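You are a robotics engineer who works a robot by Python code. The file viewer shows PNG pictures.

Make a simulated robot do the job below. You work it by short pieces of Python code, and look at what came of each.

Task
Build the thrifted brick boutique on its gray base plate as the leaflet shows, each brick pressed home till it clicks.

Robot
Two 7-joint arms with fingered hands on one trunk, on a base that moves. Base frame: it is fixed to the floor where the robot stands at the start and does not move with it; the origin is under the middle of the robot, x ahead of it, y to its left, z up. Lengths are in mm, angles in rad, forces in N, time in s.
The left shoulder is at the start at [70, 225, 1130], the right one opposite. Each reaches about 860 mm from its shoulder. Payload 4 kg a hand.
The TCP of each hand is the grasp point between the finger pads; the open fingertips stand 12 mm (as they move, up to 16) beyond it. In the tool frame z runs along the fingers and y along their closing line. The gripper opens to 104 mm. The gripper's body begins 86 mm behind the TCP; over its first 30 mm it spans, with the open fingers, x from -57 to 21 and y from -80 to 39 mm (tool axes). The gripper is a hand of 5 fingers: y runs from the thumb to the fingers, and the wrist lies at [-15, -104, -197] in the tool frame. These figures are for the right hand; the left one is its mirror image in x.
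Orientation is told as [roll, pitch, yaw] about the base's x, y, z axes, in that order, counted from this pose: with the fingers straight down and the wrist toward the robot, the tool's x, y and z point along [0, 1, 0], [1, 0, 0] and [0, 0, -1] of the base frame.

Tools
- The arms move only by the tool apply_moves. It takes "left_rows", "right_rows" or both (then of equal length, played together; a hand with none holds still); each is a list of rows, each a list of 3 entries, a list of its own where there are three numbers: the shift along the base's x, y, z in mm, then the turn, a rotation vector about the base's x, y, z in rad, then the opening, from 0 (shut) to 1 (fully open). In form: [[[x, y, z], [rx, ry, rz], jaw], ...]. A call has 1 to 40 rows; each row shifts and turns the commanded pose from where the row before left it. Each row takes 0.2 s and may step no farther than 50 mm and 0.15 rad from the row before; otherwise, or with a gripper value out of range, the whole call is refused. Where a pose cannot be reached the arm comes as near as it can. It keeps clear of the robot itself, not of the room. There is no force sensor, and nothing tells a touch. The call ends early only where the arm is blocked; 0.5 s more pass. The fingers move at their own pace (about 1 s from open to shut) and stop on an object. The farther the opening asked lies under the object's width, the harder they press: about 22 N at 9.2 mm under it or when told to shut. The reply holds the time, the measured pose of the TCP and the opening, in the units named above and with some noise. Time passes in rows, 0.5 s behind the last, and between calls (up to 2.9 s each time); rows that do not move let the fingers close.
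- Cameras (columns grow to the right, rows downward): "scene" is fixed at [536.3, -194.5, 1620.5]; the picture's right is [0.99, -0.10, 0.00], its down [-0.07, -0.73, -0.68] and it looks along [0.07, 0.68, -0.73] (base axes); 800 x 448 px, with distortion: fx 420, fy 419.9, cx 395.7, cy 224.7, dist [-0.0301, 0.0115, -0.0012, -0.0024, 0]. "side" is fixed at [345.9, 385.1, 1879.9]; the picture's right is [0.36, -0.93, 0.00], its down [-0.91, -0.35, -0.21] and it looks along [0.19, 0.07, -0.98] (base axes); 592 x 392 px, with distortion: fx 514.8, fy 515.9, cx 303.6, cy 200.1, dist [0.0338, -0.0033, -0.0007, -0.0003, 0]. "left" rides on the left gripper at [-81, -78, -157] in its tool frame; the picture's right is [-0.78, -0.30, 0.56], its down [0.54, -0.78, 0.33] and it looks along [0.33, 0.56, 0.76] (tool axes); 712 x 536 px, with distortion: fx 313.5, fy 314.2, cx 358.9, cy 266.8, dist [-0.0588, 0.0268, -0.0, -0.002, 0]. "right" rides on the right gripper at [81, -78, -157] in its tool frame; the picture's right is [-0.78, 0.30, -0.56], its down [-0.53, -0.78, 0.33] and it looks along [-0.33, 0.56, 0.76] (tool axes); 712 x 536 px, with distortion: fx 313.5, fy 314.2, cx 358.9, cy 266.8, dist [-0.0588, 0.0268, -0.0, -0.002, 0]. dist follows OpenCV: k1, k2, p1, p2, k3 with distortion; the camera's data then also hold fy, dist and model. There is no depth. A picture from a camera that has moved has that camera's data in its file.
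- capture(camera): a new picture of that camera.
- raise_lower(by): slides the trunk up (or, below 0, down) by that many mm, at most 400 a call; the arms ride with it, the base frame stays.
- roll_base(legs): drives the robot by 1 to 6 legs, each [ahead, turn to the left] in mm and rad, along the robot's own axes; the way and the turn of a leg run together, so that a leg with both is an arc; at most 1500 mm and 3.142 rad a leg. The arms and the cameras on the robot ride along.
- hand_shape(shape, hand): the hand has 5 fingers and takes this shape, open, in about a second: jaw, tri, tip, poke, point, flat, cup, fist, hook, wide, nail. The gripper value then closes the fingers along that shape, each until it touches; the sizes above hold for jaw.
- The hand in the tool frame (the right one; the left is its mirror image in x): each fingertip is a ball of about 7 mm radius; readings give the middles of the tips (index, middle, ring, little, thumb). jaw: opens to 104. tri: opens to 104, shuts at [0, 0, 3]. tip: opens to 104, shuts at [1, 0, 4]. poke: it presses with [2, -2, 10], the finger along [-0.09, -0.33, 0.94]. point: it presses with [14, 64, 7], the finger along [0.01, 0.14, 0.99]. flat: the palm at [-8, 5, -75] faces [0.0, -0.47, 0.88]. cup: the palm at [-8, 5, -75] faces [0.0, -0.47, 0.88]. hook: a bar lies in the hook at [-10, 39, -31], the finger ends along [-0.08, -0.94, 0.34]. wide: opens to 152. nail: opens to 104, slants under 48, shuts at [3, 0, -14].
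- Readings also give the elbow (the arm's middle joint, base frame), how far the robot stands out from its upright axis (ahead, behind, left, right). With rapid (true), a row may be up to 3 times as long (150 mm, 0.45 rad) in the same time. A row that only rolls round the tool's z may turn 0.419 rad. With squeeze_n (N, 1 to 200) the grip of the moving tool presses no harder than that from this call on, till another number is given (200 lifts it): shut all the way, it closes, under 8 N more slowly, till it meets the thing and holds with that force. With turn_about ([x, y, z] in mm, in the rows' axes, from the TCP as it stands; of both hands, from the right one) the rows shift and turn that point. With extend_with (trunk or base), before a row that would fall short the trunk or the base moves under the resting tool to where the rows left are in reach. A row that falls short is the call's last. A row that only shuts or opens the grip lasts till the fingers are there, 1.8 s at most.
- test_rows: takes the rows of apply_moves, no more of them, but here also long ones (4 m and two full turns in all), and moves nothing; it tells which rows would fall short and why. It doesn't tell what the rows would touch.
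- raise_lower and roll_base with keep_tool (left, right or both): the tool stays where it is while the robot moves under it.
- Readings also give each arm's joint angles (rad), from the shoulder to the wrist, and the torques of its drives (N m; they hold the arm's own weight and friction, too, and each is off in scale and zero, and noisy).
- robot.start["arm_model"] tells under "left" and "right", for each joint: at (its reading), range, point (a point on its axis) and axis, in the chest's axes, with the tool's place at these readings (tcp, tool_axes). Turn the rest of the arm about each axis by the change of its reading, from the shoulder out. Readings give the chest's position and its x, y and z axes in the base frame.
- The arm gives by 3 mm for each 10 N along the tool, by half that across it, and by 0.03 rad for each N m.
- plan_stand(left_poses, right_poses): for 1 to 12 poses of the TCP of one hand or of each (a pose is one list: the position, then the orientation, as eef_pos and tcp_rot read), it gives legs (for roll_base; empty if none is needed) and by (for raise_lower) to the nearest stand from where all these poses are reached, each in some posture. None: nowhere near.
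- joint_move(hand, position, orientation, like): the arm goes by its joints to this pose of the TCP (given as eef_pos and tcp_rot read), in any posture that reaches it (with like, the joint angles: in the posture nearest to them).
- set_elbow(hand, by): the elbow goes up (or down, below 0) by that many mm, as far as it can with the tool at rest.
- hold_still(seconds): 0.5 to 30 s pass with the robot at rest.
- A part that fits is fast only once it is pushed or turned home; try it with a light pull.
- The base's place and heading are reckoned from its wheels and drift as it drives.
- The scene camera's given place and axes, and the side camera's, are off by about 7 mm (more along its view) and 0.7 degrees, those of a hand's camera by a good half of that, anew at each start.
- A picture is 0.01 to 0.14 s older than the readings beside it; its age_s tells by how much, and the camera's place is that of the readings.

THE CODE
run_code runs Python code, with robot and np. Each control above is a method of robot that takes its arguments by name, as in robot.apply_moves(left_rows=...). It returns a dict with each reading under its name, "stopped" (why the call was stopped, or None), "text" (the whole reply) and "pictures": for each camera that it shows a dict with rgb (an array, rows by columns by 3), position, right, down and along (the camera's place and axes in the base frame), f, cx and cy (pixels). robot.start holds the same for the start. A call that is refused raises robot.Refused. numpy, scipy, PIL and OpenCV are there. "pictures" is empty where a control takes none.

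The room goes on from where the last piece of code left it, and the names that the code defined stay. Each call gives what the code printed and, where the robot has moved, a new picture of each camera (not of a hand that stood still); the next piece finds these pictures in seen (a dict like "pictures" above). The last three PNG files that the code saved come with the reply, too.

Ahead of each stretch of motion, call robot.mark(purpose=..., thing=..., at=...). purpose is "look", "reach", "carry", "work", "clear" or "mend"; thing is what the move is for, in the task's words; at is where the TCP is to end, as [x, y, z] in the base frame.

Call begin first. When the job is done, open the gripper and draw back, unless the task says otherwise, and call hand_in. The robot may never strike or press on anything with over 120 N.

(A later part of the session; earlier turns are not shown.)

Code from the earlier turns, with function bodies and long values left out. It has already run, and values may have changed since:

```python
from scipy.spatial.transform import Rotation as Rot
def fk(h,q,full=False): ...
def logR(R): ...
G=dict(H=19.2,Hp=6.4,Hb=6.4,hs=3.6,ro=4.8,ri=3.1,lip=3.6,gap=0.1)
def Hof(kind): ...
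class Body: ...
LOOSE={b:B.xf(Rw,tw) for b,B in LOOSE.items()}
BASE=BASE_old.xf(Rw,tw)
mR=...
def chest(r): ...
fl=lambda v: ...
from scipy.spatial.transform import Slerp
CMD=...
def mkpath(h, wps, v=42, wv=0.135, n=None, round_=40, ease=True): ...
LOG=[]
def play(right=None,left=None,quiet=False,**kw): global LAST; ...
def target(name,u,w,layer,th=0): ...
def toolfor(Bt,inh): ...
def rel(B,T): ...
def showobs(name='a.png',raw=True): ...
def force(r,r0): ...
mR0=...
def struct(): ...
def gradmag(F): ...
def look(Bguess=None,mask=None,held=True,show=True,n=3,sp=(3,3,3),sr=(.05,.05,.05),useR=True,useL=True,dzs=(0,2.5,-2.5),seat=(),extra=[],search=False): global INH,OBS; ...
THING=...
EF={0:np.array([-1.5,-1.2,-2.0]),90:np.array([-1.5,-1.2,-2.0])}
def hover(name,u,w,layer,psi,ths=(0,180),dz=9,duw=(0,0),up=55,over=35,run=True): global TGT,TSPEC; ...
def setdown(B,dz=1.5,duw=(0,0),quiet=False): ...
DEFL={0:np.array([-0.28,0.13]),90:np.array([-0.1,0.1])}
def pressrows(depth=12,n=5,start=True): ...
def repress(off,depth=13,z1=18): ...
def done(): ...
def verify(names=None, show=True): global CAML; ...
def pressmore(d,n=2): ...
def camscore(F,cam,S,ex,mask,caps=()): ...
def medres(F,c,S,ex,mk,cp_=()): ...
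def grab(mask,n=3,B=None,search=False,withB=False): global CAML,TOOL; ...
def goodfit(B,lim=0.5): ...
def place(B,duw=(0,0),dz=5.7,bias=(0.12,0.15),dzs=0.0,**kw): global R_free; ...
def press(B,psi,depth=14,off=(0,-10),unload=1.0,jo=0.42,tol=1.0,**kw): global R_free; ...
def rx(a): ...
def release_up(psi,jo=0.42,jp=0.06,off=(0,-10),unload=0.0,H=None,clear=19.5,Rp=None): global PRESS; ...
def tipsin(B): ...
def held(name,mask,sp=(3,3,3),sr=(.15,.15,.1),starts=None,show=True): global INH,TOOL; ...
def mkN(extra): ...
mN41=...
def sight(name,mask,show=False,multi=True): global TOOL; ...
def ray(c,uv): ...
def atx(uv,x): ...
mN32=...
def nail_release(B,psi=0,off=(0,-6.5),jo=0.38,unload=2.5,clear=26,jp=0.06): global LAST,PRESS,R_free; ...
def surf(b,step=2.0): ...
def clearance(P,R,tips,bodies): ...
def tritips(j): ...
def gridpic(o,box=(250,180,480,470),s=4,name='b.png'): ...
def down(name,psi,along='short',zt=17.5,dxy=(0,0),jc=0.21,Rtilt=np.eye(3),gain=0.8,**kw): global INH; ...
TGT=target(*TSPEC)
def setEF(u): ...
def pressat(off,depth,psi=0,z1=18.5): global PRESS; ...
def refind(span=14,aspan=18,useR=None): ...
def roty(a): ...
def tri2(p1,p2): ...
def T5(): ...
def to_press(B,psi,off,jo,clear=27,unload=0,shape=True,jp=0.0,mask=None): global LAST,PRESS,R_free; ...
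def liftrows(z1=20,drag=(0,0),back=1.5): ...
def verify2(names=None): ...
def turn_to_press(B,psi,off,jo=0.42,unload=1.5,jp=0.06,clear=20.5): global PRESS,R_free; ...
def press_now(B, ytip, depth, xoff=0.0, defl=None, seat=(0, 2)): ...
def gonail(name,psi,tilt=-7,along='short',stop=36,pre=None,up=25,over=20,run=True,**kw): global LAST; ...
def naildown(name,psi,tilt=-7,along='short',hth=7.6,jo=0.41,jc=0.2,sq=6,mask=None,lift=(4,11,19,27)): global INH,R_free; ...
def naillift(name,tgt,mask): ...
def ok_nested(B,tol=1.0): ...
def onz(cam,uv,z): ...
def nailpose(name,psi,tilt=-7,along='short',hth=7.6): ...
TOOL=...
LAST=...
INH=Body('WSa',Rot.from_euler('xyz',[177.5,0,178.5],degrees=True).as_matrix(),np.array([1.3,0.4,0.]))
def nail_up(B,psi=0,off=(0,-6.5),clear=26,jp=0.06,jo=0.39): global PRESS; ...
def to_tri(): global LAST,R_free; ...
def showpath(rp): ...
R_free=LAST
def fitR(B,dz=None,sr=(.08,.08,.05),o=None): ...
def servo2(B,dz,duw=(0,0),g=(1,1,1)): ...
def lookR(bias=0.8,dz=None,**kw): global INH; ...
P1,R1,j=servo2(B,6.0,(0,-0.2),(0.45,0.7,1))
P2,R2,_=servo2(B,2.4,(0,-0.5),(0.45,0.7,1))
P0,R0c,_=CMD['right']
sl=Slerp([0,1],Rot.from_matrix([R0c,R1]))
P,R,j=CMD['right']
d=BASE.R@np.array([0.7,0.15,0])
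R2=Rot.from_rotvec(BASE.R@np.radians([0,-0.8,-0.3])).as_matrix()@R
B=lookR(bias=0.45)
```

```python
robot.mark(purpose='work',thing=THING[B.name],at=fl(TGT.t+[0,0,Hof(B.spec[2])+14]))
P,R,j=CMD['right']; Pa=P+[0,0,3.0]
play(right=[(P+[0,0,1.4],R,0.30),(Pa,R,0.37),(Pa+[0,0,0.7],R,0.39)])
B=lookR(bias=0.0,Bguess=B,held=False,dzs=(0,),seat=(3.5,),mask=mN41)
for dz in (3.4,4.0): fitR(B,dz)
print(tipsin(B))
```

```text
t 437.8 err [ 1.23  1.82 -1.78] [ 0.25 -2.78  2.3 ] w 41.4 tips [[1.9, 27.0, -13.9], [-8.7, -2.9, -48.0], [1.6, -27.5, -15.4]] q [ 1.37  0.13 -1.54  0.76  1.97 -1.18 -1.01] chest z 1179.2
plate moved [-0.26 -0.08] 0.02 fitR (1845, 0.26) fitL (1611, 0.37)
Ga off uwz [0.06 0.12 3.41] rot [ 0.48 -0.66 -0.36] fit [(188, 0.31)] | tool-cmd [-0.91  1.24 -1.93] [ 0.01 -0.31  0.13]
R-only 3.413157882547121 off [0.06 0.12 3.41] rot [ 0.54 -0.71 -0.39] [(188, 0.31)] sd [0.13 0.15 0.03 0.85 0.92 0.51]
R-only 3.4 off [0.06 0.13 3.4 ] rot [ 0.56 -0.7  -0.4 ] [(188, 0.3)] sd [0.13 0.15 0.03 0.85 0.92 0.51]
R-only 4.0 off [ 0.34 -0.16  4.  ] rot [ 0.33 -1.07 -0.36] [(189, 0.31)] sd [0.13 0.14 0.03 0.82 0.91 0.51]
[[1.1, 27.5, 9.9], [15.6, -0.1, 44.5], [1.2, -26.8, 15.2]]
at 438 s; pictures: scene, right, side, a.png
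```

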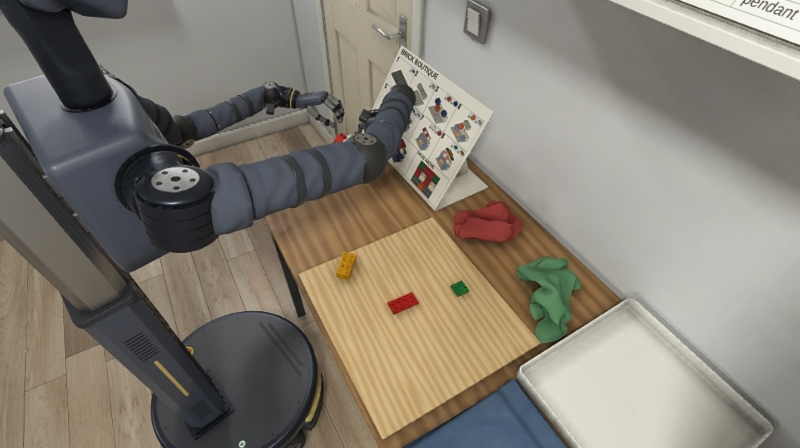

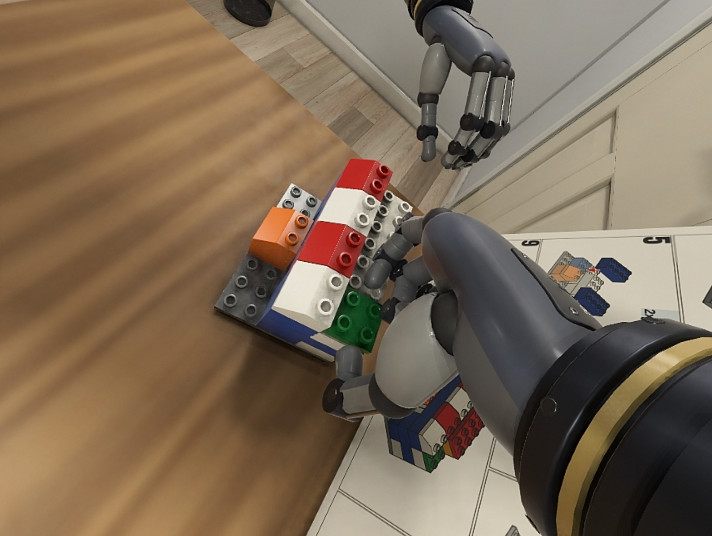

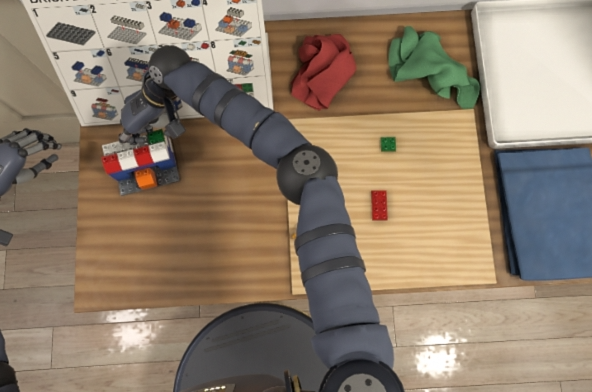

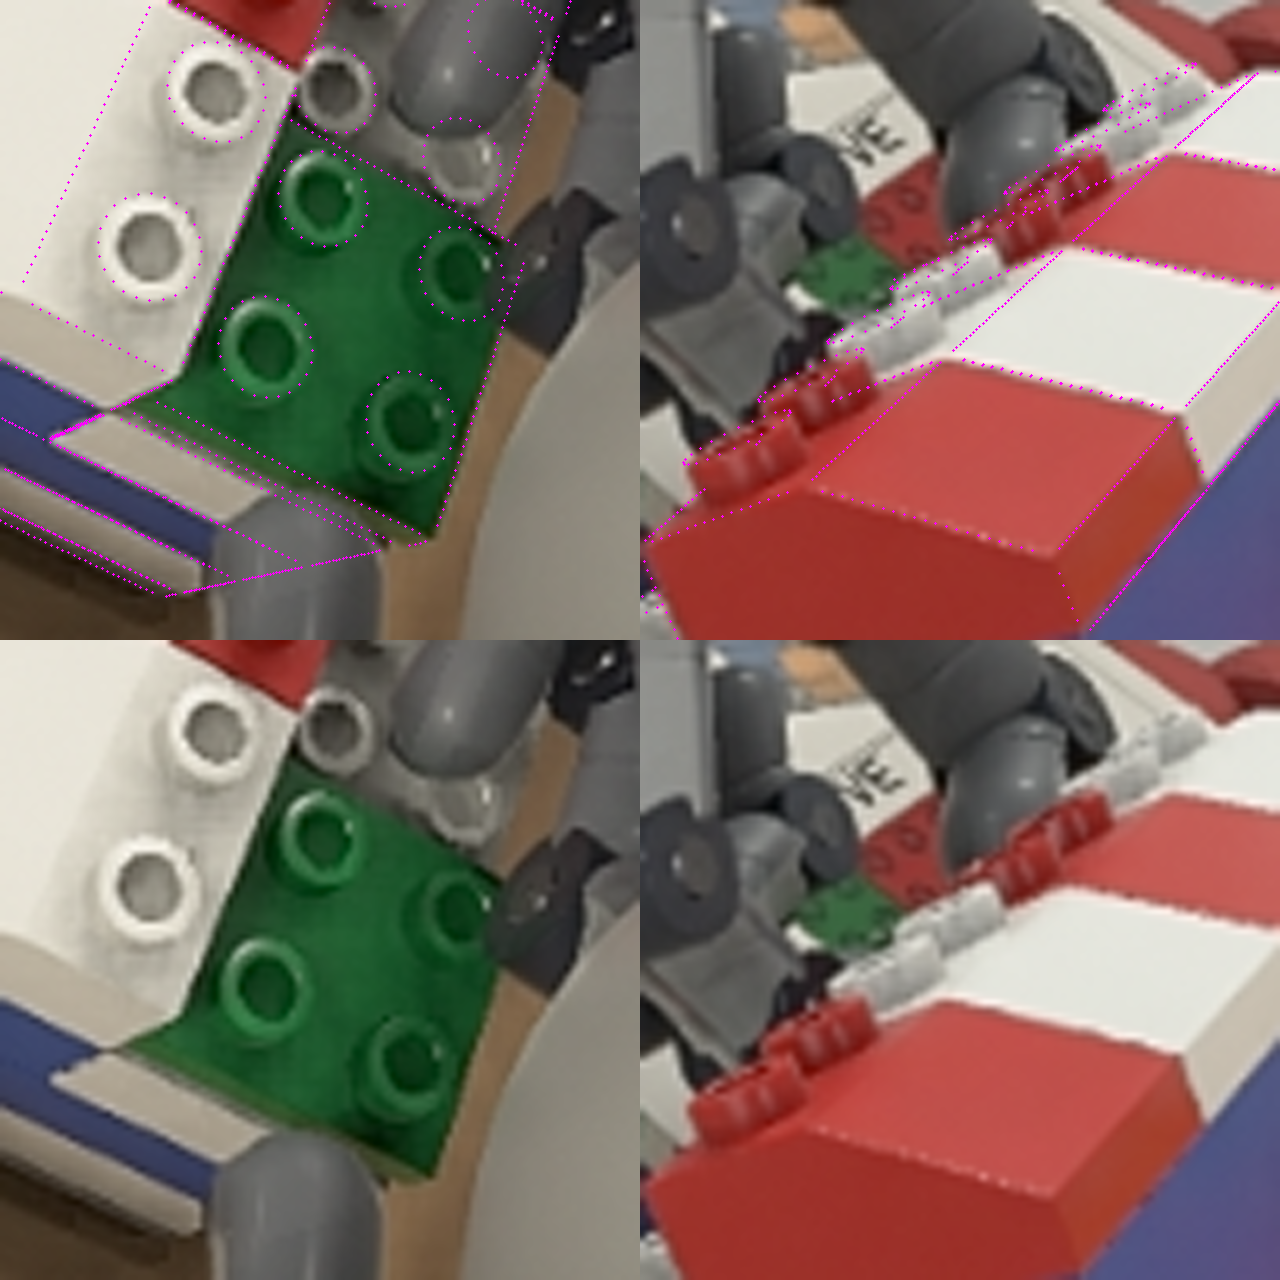

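```python
EF[90]=np.array([-0.6,1.3,-1.8])
nail_up(B,psi=90,off=(-2.3,-4.0),clear=28)
B=lookR(bias=0.0,Bguess=B,held=False,dzs=(0,),seat=(3.5,),mask=mN41)
d,a=rel(B,TGT)
if abs(d[0])<0.7 and abs(d[1])<0.7:
    to_tri()
    B=lookR(bias=0.0,Bguess=B,held=False,dzs=(0,),seat=(3.5,),mask=mR0)
    print(tipsin(TGT))
```

```text
t 439.4 err [-1.81  1.51  0.21] [-7.6  -3.2   2.13] w 44.7 tips [[1.2, 28.6, -13.1], [-9.0, -3.3, -47.1], [1.0, -29.8, -14.7]] q [ 1.42  0.26 -1.54  1.    1.97 -1.08 -0.97] chest z 1177.4
plate moved [ 0.1  -0.05] 0.01 fitR (2077, 0.21) fitL (1590, 0.36)
Ga off uwz [0.01 0.11 3.27] rot [-0.03 -1.31 -0.41] fit [(191, 0.22)] | tool-cmd [-1.05  0.88 -0.8 ] [-0.13 -0.5   0.16]
R-only 3.2716086917584977 off [0.   0.1  3.27] rot [-0.06 -1.32 -0.4 ] [(191, 0.2)] sd [0.14 0.12 0.03 0.72 0.91 0.48]
t 442.5 err [-1.31  1.81 -0.29] [-5.    0.    2.14] w 7.1 tips [[8.9, 11.5, 4.6], [-7.8, 11.6, 4.0], [1.2, -11.9, 3.5]] q [ 1.4   0.26 -1.54  0.99  1.96 -1.07 -0.98] chest z 1177.4
plate moved [0.03 0.03] -0.02 fitR (1821, 0.22) fitL (1598, 0.36)
Ga off uwz [-0.08  0.06  3.25] rot [-0.47 -0.52 -0.68] fit [(67, 0.22)] | tool-cmd [-0.7   1.27 -1.84] [-0.23 -0.46  0.14]
R-only 3.2531295189455665 off [-0.17  0.03  3.25] rot [-0.7  -0.12 -0.59] [(68, 0.23)] sd [0.63 0.66 0.03 2.4  2.42 1.22]
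[[-6.6, 7.7, 27.7], [10.1, 7.8, 28.2], [1.1, -15.7, 29.0]]
at 442 s; pictures: scene, right, side, a.png
```

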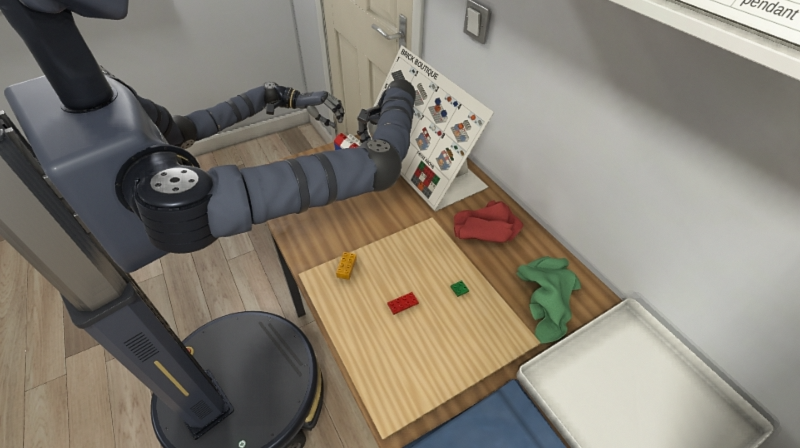

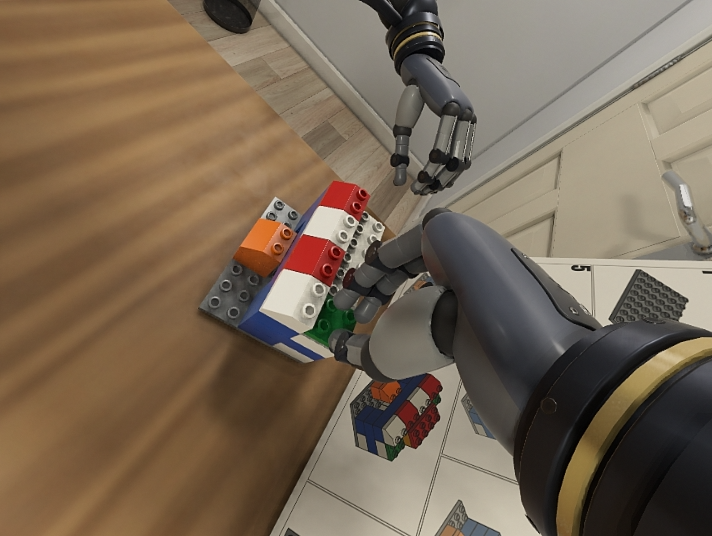

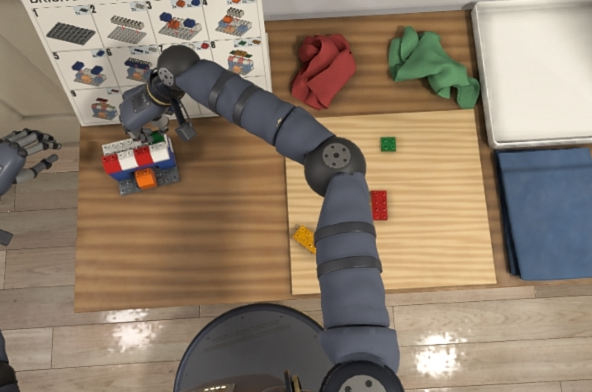

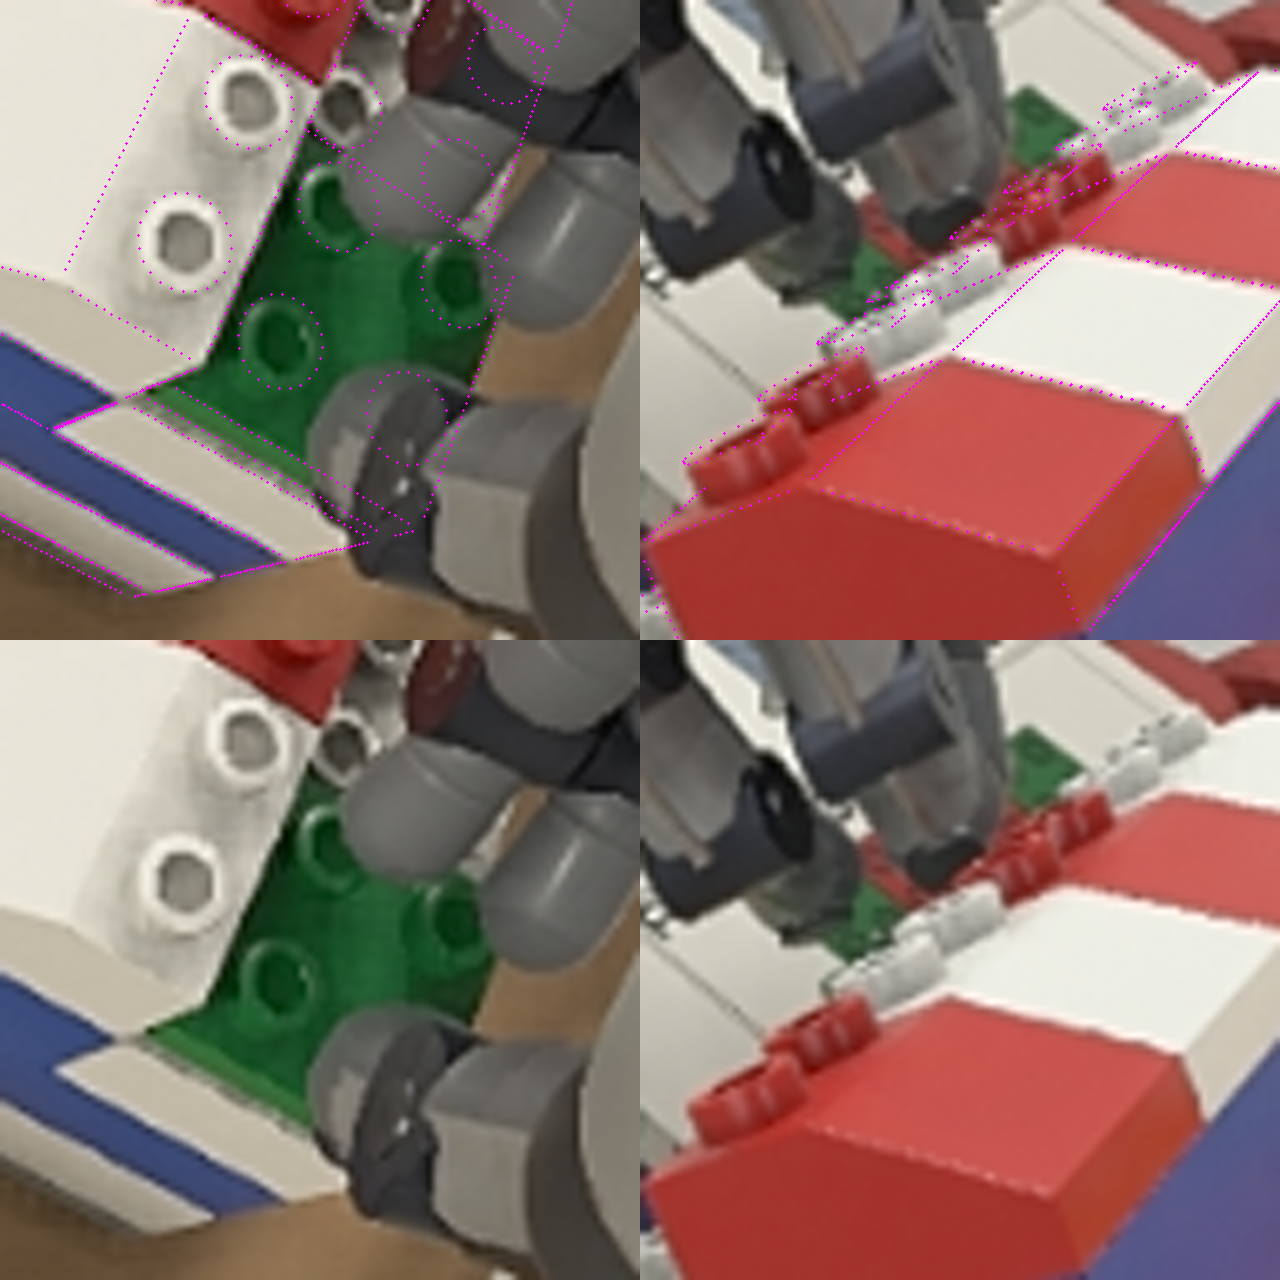

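```python
def press_R(B,ytip,depth,xoff=0.0,defl=None,useL=False):
    psi=PRESS['psi']; EF[psi]=BASE.R.T@(TOOL[0]-CMD['right'][0]); t=np.array(LAST['right_fingertips'])[:2].mean(0)
    PRESS['top']=TGT.t+[0,0,Hof(B.spec[2])+G['hs']]+PRESS['R']@[xoff-t[0],ytip-t[1],0]
    if defl is not None: DEFL[psi]=np.array(defl)
    rp=pressrows(depth); at=PRESS['at']; rp=[(at(17.5),PRESS['R'],PRESS['jp'])]+rp
    play(right=rp); print('force',force(LAST,R_free))
    B=look(Bguess=B,held=False,dzs=(0,),seat=(0,2),mask=mR0,useL=useL); print('tool-top',BASE.R.T@(TOOL[0]-PRESS['top']),tipsin(TGT)); return B
B=press_R(B,7.0,16.5,xoff=-1.8,defl=(-0.08,0.12))
for dz in (0,1,2): fitR(B,dz)
```

```text
t 444.2 err [-1.72  4.32 16.27] [14.81  3.56 -2.9 ] w 7.0 tips [[8.2, 6.1, 2.8], [-9.2, 7.8, 2.8], [-0.1, -11.1, 3.0]] q [ 1.37  0.26 -1.52  0.98  1.96 -1.05 -1.  ] chest z 1179.0
force [  3.6   -4.05 -25.07]
(searched)
plate moved [-1.94  1.29] 0.11 fitR (1827, 0.21) fitL (1608, 0.36)
Ga off uwz [ 0.79 -1.25  2.46] rot [0.52 0.56 0.2 ] fit [(54, 0.16)] | tool-cmd [-6.73  4.18 15.06] [ 0.39  0.63 -0.08]
tool-top [-4.55  0.69 11.4 ] [[-6.5, 4.2, 19.5], [10.9, 5.8, 19.7], [1.7, -13.1, 19.2]]
R-only 0 off [-0.17 -0.49 -0.  ] rot [0.59 0.46 0.4 ] [(48, 0.13)] sd [0.86 0.78 0.03 2.69 3.03 1.6 ]
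R-only 1 off [ 0.2  -0.75  1.  ] rot [0.82 0.64 0.26] [(51, 0.14)] sd [0.84 0.75 0.03 2.62 2.97 1.58]
R-only 2 off [ 0.57 -1.03  2.  ] rot [1.18 0.66 0.19] [(52, 0.13)] sd [0.74 0.71 0.03 2.53 2.76 1.43]
at 444 s; pictures: scene, right, side, a.png
```

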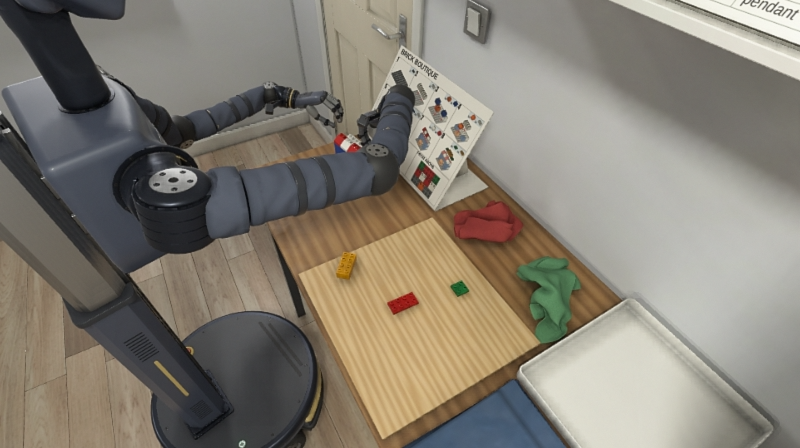

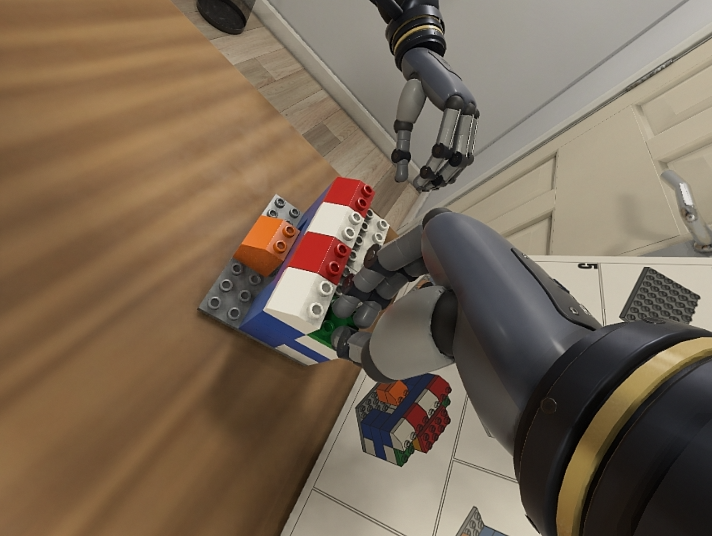

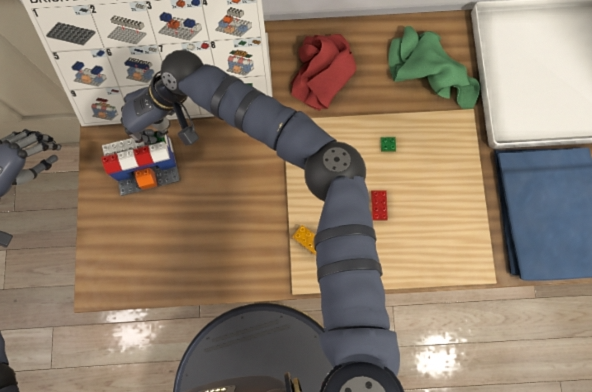

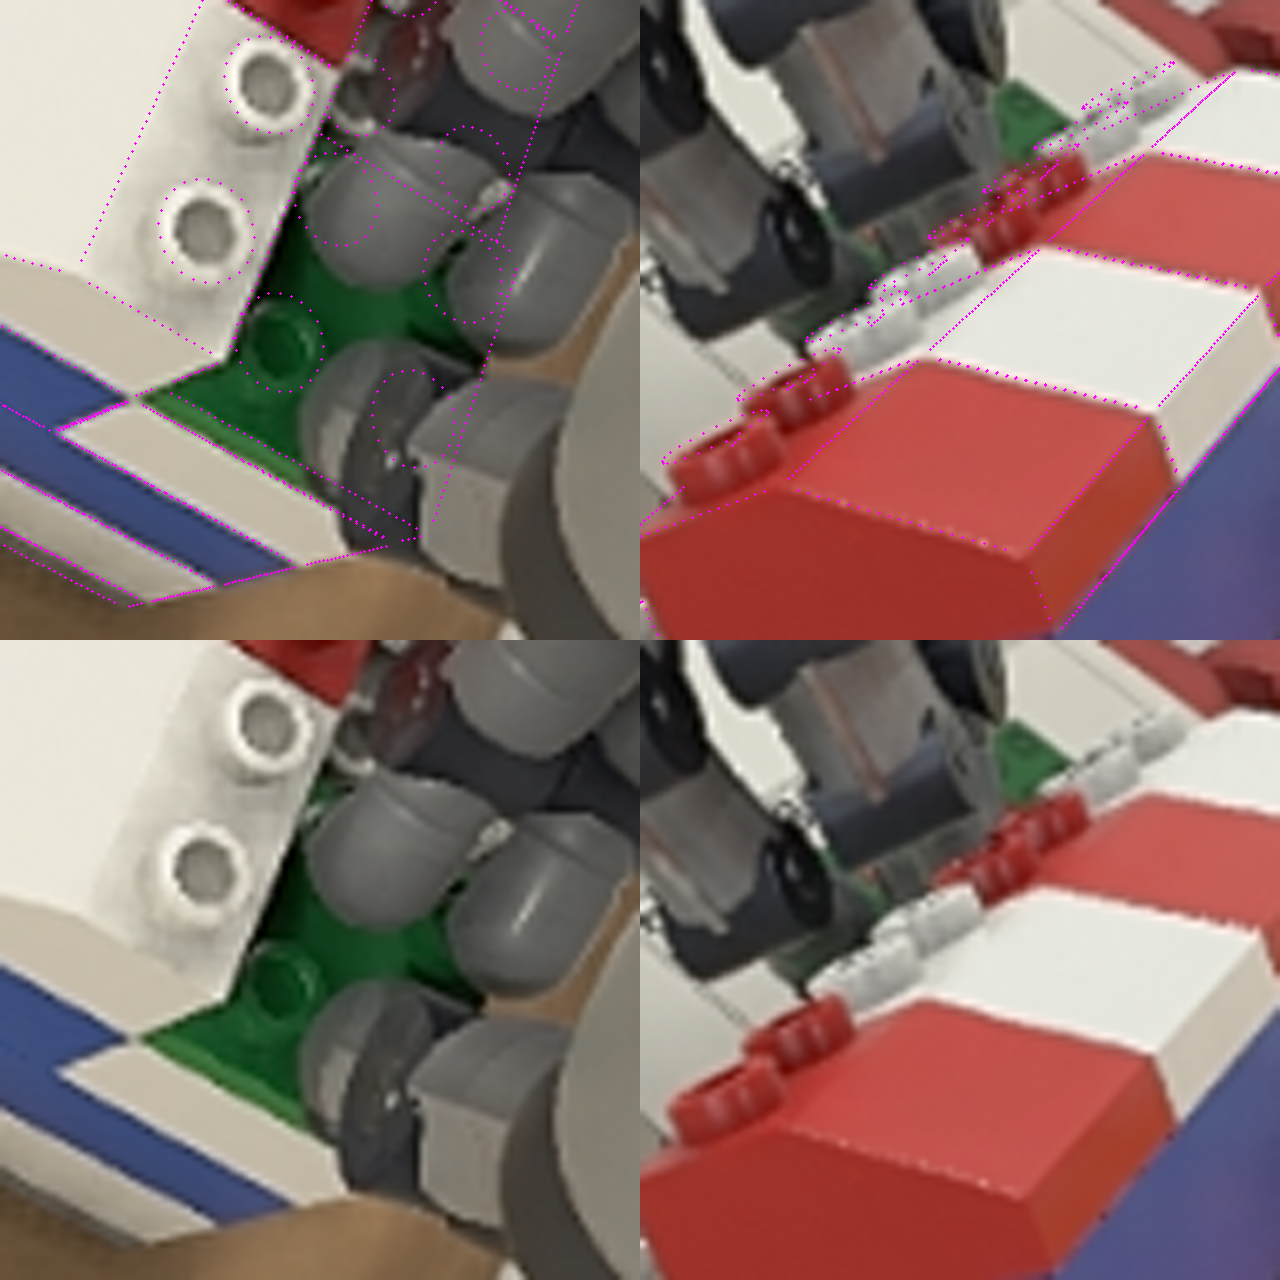

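```python
done()
rp=gonail('Gb',80,tilt=0,pre=liftrows(20,back=0.5),up=35)
if rp:
    verify2(['RSa'])
    B=sight('Gb',mR,show=True)
```

```text
Gb psi 75.6 rows 25
t 449.5 err [-0.77  1.4  -0.69] [-3.69 -1.54  5.48] w 88.6 tips [[8.8, 51.7, 3.5], [-8.7, 51.4, 3.8], [-0.2, -52.0, 3.4]] q [ 1.16  1.24 -1.48  1.2   2.24 -1.19 -1.61] chest z 1180.8
[[0.5, 57.8, 2.3], [-10.0, -3.1, -44.4], [-25.1, -7.0, -54.6], [-36.5, -7.3, -63.0], [0.0, -59.1, 1.9]]
moved [ 1.62 -1.33] -0.09 (1585, 0.37) drift [ 6.22 -4.06] 9.6
verify RSa dz -0.07 tilt [-0.11 -0.09] [(205, 0.34)] plate moved [ 0. -0.] -0.0
Gb shift [ 0.04 -0.   -0.  ] -0.19 [(264, 0.2)] tool-cmd [ 1.43  1.08 -1.48]
at 450 s; pictures: scene, right, side, v.png, a.png
```

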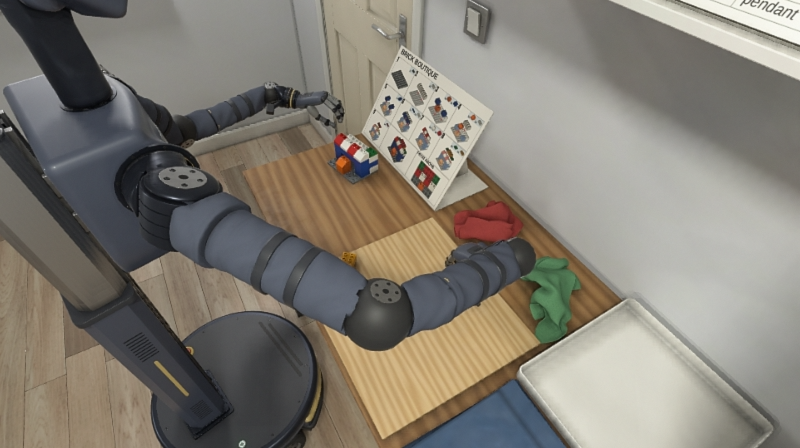

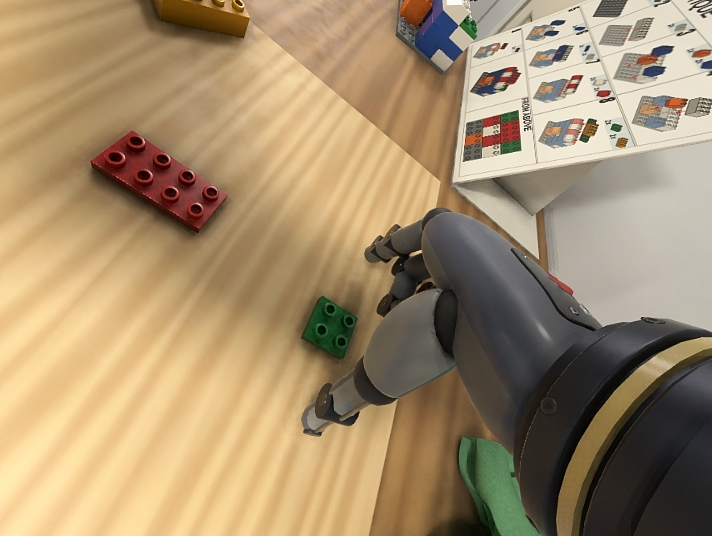

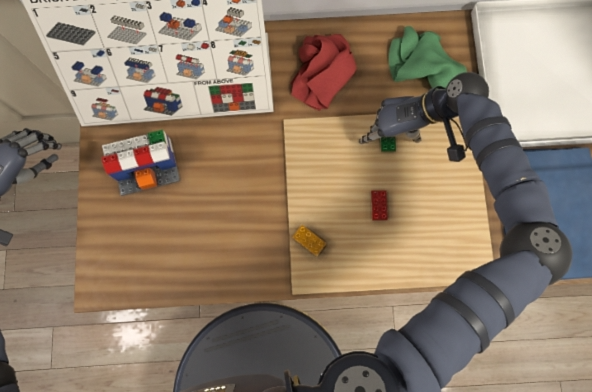

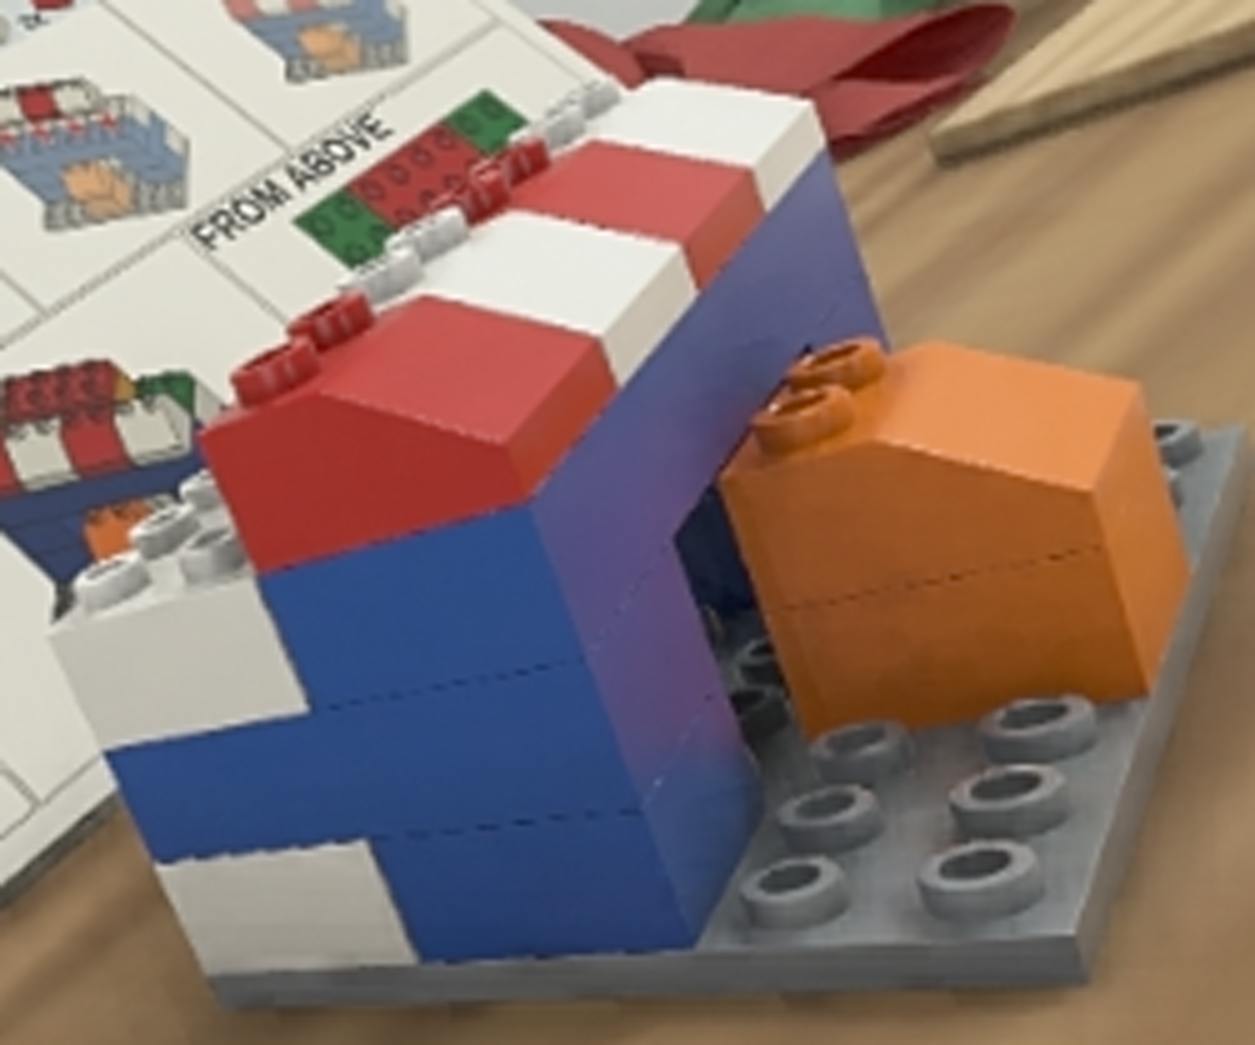

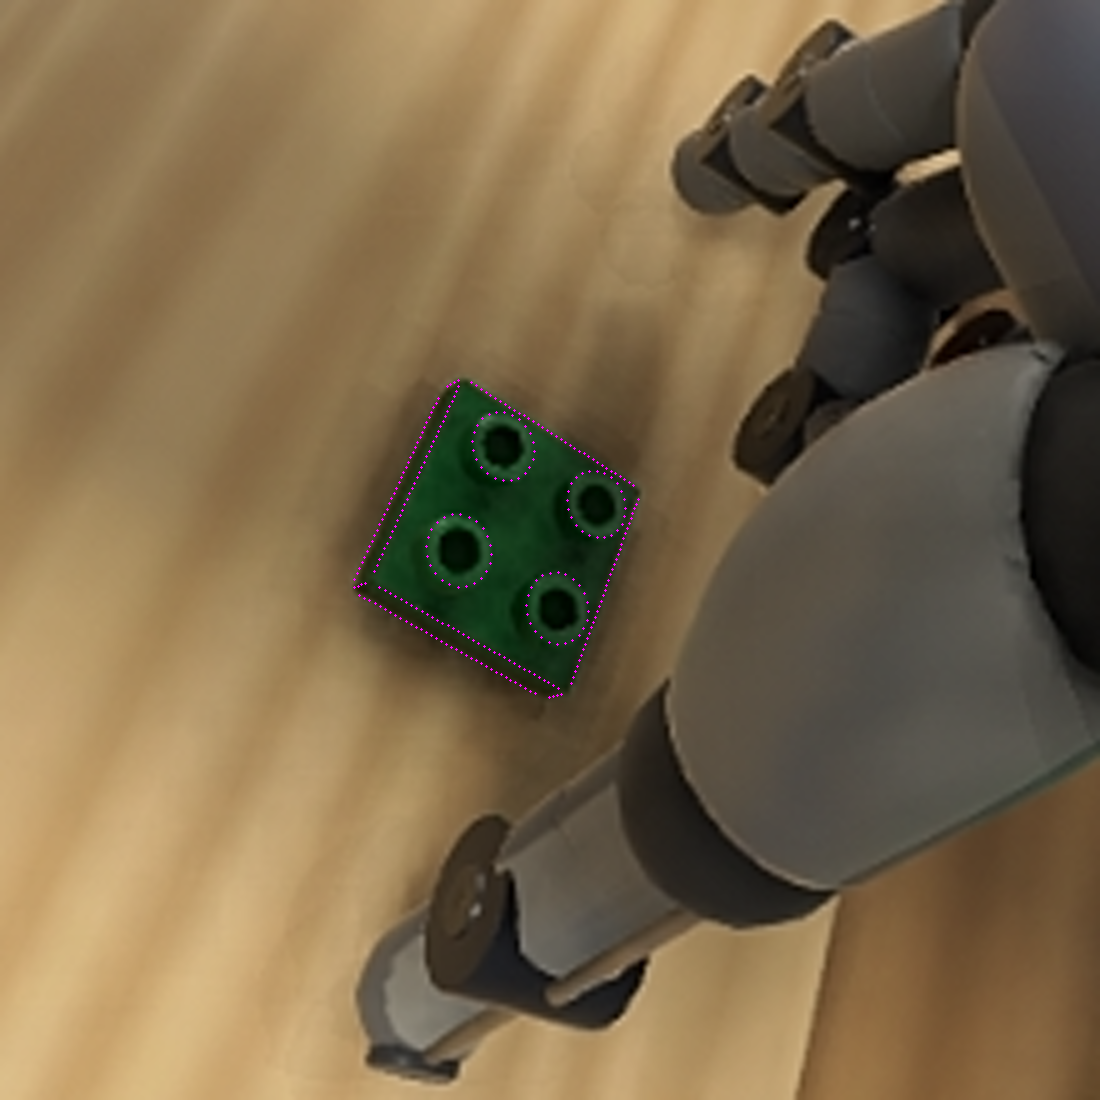

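```python
B=naildown('Gb',80,tilt=0,hth=8.3,mask=mN32)
if B is not None and 25<LAST['right_gripper_width']<31 and np.abs(INH.t[:2]).max()<3.5 and np.abs(B.ang()[:2]).max()<4:
    B=naillift('Gb',(-48,32,3,90),mN32)
```

```text
force [ 0.51 -0.04 -3.5 ] [0.7, -29.5, -14.9]
t 453.5 err [0.73 0.97 0.23] [-3.15 -0.22  3.71] w 29.4 tips [[2.8, 21.6, -13.7], [-9.3, -3.3, -53.7], [1.9, -21.0, -15.4]] q [ 1.09  1.2  -1.47  1.15  2.26 -1.14 -1.66] chest z 1181.0
gripped Gb t=[ 1.51  1.62 -4.99] rpy=[-179.58    0.88 -179.91] [(187, 0.26)] lift -0.7 tilt [ 0.26 -0.83]
[[-1.2, 20.0, 8.6], [11.6, -4.5, 48.6], [-0.2, -22.5, 10.6]]
t 454.8 err [ 0.43  0.27 -0.27] [-3.15 -0.22  3.71] w 28.0 tips [[2.4, 20.8, -14.5], [-9.5, -3.5, -57.7], [1.9, -21.0, -15.4]] q [ 1.13  1.24 -1.45  1.2   2.23 -1.18 -1.61] chest z 1180.7
held Gb t=[ 1.21  1.94 -3.65] rpy=[-178.94    5.15 -179.13] [(193, 0.15)] lift 23.92 tilt [ 0.83 -4.97] tips [[-0.5, 19.0, 10.6], [15.6, -4.3, 53.0], [0.7, -22.7, 12.2]]
at 455 s; pictures: scene, right, side, a.png
```

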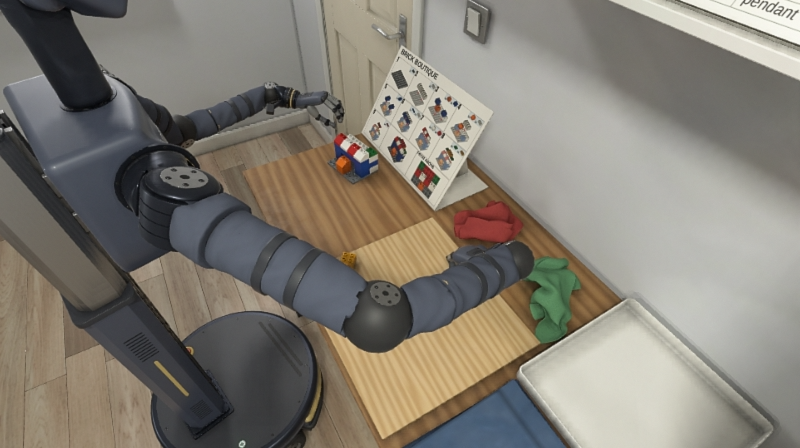

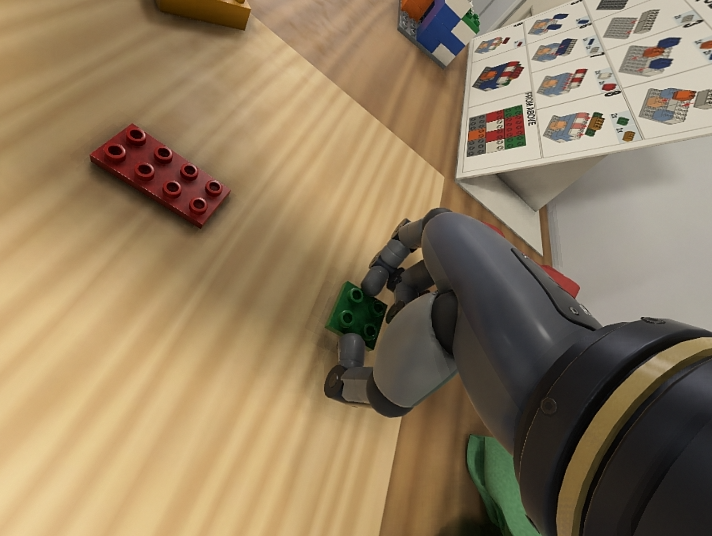

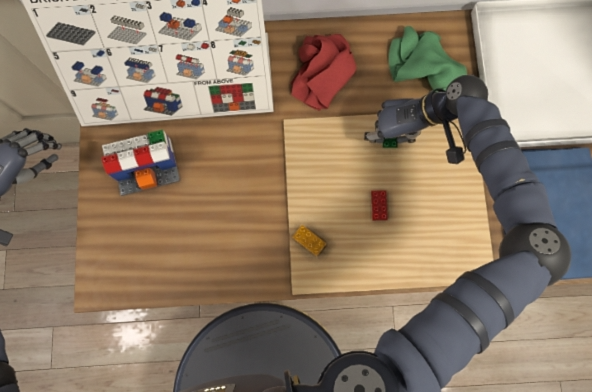

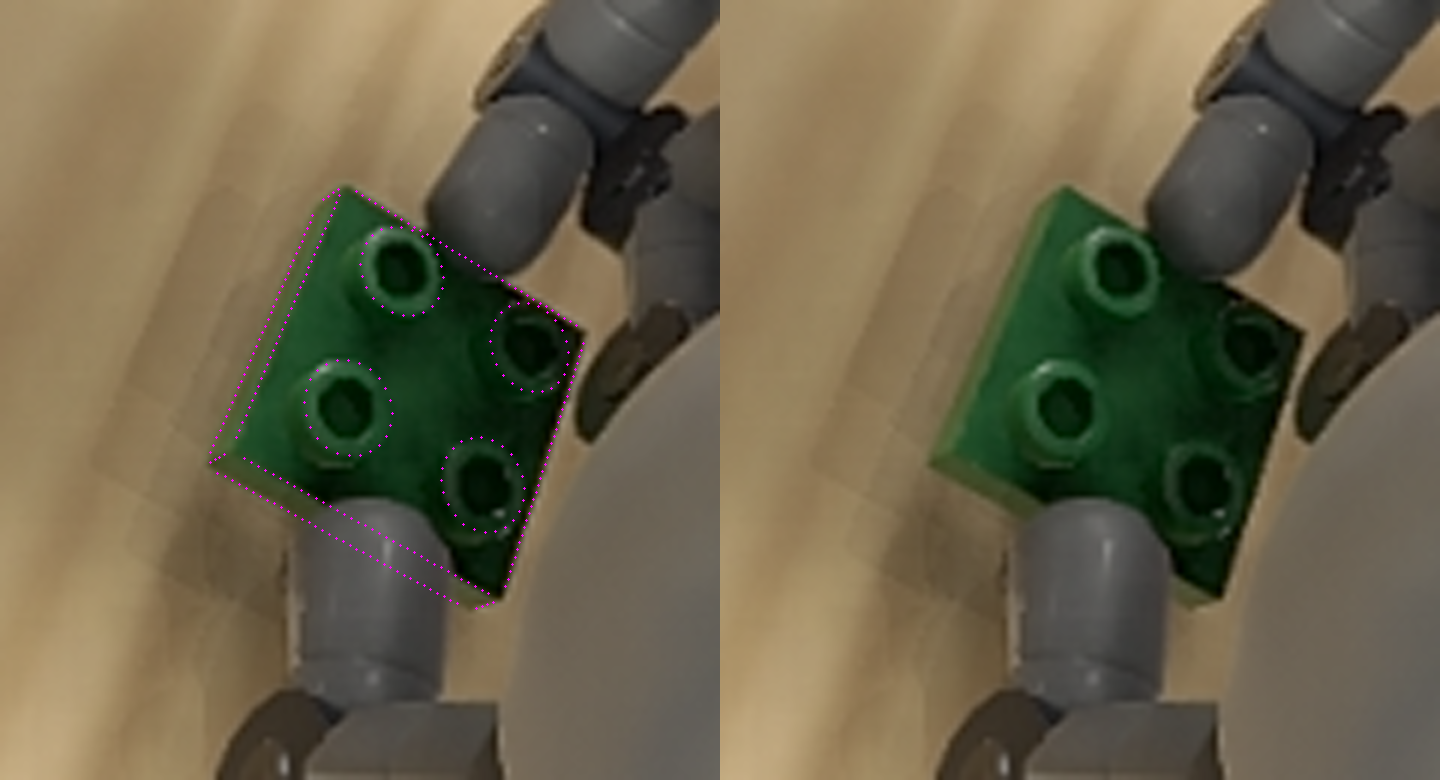

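```python
MASK=mN32
INH=Body('Gb',Rot.from_euler('xyz',[-177.3,7.5,-179.8],degrees=True).as_matrix(),INH.t+np.array([-0.4,-0.8,-0.3])); EF[90]=np.array([0.0,1.0,-1.6])
rp=hover('Gb',-48,32,3,90,ths=(0,90,180,270),dz=9,duw=(0,4.5),up=60,over=42,run=False)
showpath(rp)
tips=LAST['right_fingertips']
for P,R,j in rp[-6:]: print(clearance(P,R,tips,struct()))
```

```text
('Gb', -48, 32, 3, 90) rot from nominal 8.0 rows 20
right hand would fall short: row 18 (row 18: the arm is stretched; short by 9.0 mm and 0.0 rad; the last pose is in reach with the trunk moved by -50.0 mm; with extend_with the robot looks for a place from which the rows are in reach)
right fingertips at the last pose, as now bent (base frame): [[488.0, 892.0, 881.0], [515.0, 885.0, 924.0], [529.0, 893.0, 930.0], [540.0, 900.0, 932.0], [514.0, 859.0, 884.0]]
[517.7 -89.5  57.4] 855.1
[504.2 -86.5  91.2] 888.9
[475.2 -80.1 115.8] 913.5
[437.  -71.6 116.9] 914.6
[398.3 -63.1 116.9] 914.6
[359.5 -54.5 116.9] 914.6
[320.8 -46.  116.9] 914.6
[282.1 -37.4 116.9] 914.6
[243.4 -28.9 116.9] 914.6
[204.7 -20.3 116.9] 914.6
[166.  -11.8 116.9] 914.6
[127.3  -3.2 116.9] 914.6
[ 88.6   5.3 116.9] 914.6
[ 49.8  13.9 116.9] 914.6
[ 11.1  22.4 116.9] 914.6
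[-26.7  30.8 111.2] 908.9
[-47.1  35.3  98.7] 896.4
[-48.   35.5  87.5] 885.2
[-48.   35.5  79.1] 876.8
[-48.   35.5  74.9] 872.6
[]
[]
[]
[]
[('W4', np.float64(12.7)), ('WSa', np.float64(11.7)), ('RSa', np.float64(11.5))]
[('W4', np.float64(8.6)), ('WSa', np.float64(10.5)), ('RSa', np.float64(10.8))]
at 456 s; pictures: scene, side
```

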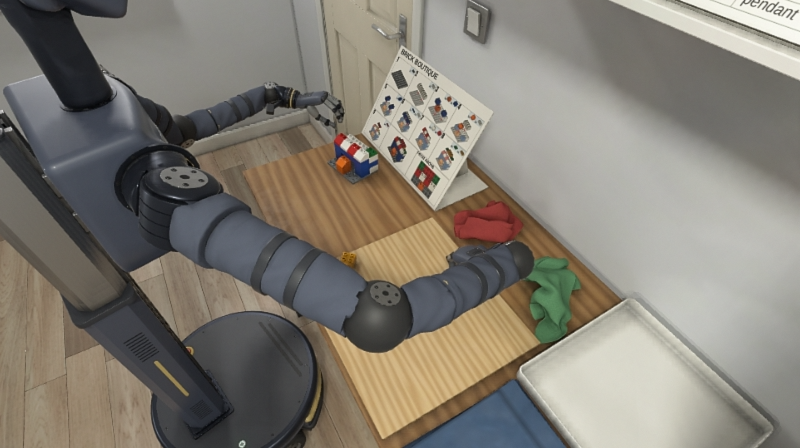

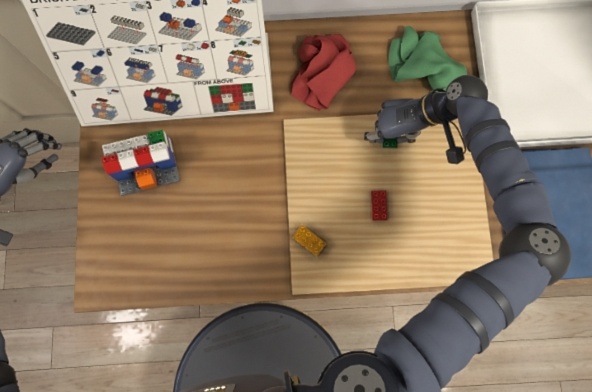

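```python
am=robot.start['arm_model']['right']
q=LAST['right_joint angles']; p,R,pts,axs=fk('right',q,True); c,Rc=chest(LAST)
W=c+pts@Rc.T; print(np.round(W,0)); print('upper',np.linalg.norm(W[3]-W[1]),'fore',np.linalg.norm(W[5]-W[3]))
sh=W[1]
def reach(P,R,dz=0): return round(np.linalg.norm(P+R@np.array([-15,-104,-197.])-(sh+[0,0,dz])),1)
print('now',reach(*CMD['right'][:2]),q[3])
for t,P,R,r in LOG[-14:]: print(t,reach(P,R),r['right_joint angles'][3])
for ty in (7.5,5,3,0):
  for tx in (2.7,0):
    I=Body('Gb',Rot.from_euler('xyz',[-180+tx,ty,-179.8],degrees=True).as_matrix(),INH.t)
    P,R=toolfor(target('Gb',-48,32,3,90).moved(np.array([0,0,3.]),[0,0,0]),I); print(ty,tx,[reach(P,R,dz) for dz in (0,-30,-60,-100)])
```

```text
[[ 222.  332. 1181.]
 [ 264.  277. 1181.]
 [ 345.  220. 1167.]
 [ 542.  105. 1128.]
 [ 630.  142. 1095.]
 [ 793.  255. 1026.]
 [ 781.  286.  982.]]
upper 330.51837511011684 fore 310.57348175350427
now 551.4 1.197
428.9 500.8 1.482
430.1 491.6 1.529
433.8 610.9 0.744
434.5 604.9 0.798
435.7 610.0 0.747
436.4 610.1 0.756
437.8 609.4 0.761
439.4 580.7 1.005
442.5 581.7 0.991
444.2 583.8 0.983
449.5 550.7 1.199
452.4 559.5 1.145
453.5 559.5 1.145
454.8 551.4 1.197
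7.5 2.7 [np.float64(644.3), np.float64(639.3), np.float64(635.7), np.float64(633.0)]
7.5 0 [np.float64(641.9), np.float64(636.6), np.float64(632.8), np.float64(629.8)]
5 2.7 [np.float64(636.5), np.float64(631.5), np.float64(627.9), np.float64(625.4)]
5 0 [np.float64(634.0), np.float64(628.8), np.float64(624.9), np.float64(622.1)]
3 2.7 [np.float64(630.3), np.float64(625.3), np.float64(621.7), np.float64(619.2)]
3 0 [np.float64(627.7), np.float64(622.5), np.float64(618.7), np.float64(615.8)]
0 2.7 [np.float64(621.0), np.float64(616.0), np.float64(612.4), np.float64(609.9)]
0 0 [np.float64(618.4), np.float64(613.1), np.float64(609.3), np.float64(606.5)]
at 456 s; pictures: none, as the robot has not moved
```

```python
I_true=INH
INH=Body('Gb',Rot.from_euler('xyz',[-178.0,3.0,-179.8],degrees=True).as_matrix(),I_true.t+np.array([0.25,0,0]))
rp=hover('Gb',-48,32,3,90,ths=(0,90,180,270),dz=9.5,duw=(0,4.0),up=60,over=42)
INH=I_true
if 'Gb' not in LOOSE:
    R_free=LAST
    B=look(sr=(.08,.08,.05)); print(B.sd)
```

```text
('Gb', -48, 32, 3, 90) rot from nominal 3.6 rows 20
t 460.2 err [-0.35  2.14 -1.24] [-4.33 -1.37  3.62] w 27.1 tips [[2.4, 20.8, -14.5], [-9.4, -3.1, -58.4], [0.9, -21.1, -14.9]] q [ 1.36 -0.15 -1.49  0.48  1.93 -1.15 -1.07] chest z 1178.9
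plate moved [0.7 0.1] -0.03 fitR (1782, 0.34) fitL (1582, 0.37)
Gb off uwz [-1.28  3.38  9.05] rot [ 4.92 -1.09  2.97] fit [(189, 0.29), (93, 0.34)] | tool-cmd [-1.03  0.45 -2.28] [-0.11 -0.42  0.23] inh [ 1.01  0.63 -4.17] [-178.93    8.11  177.65]
[0.11 0.14 0.14 0.65 0.52 0.39]
at 460 s; pictures: scene, right, side, a.png
```

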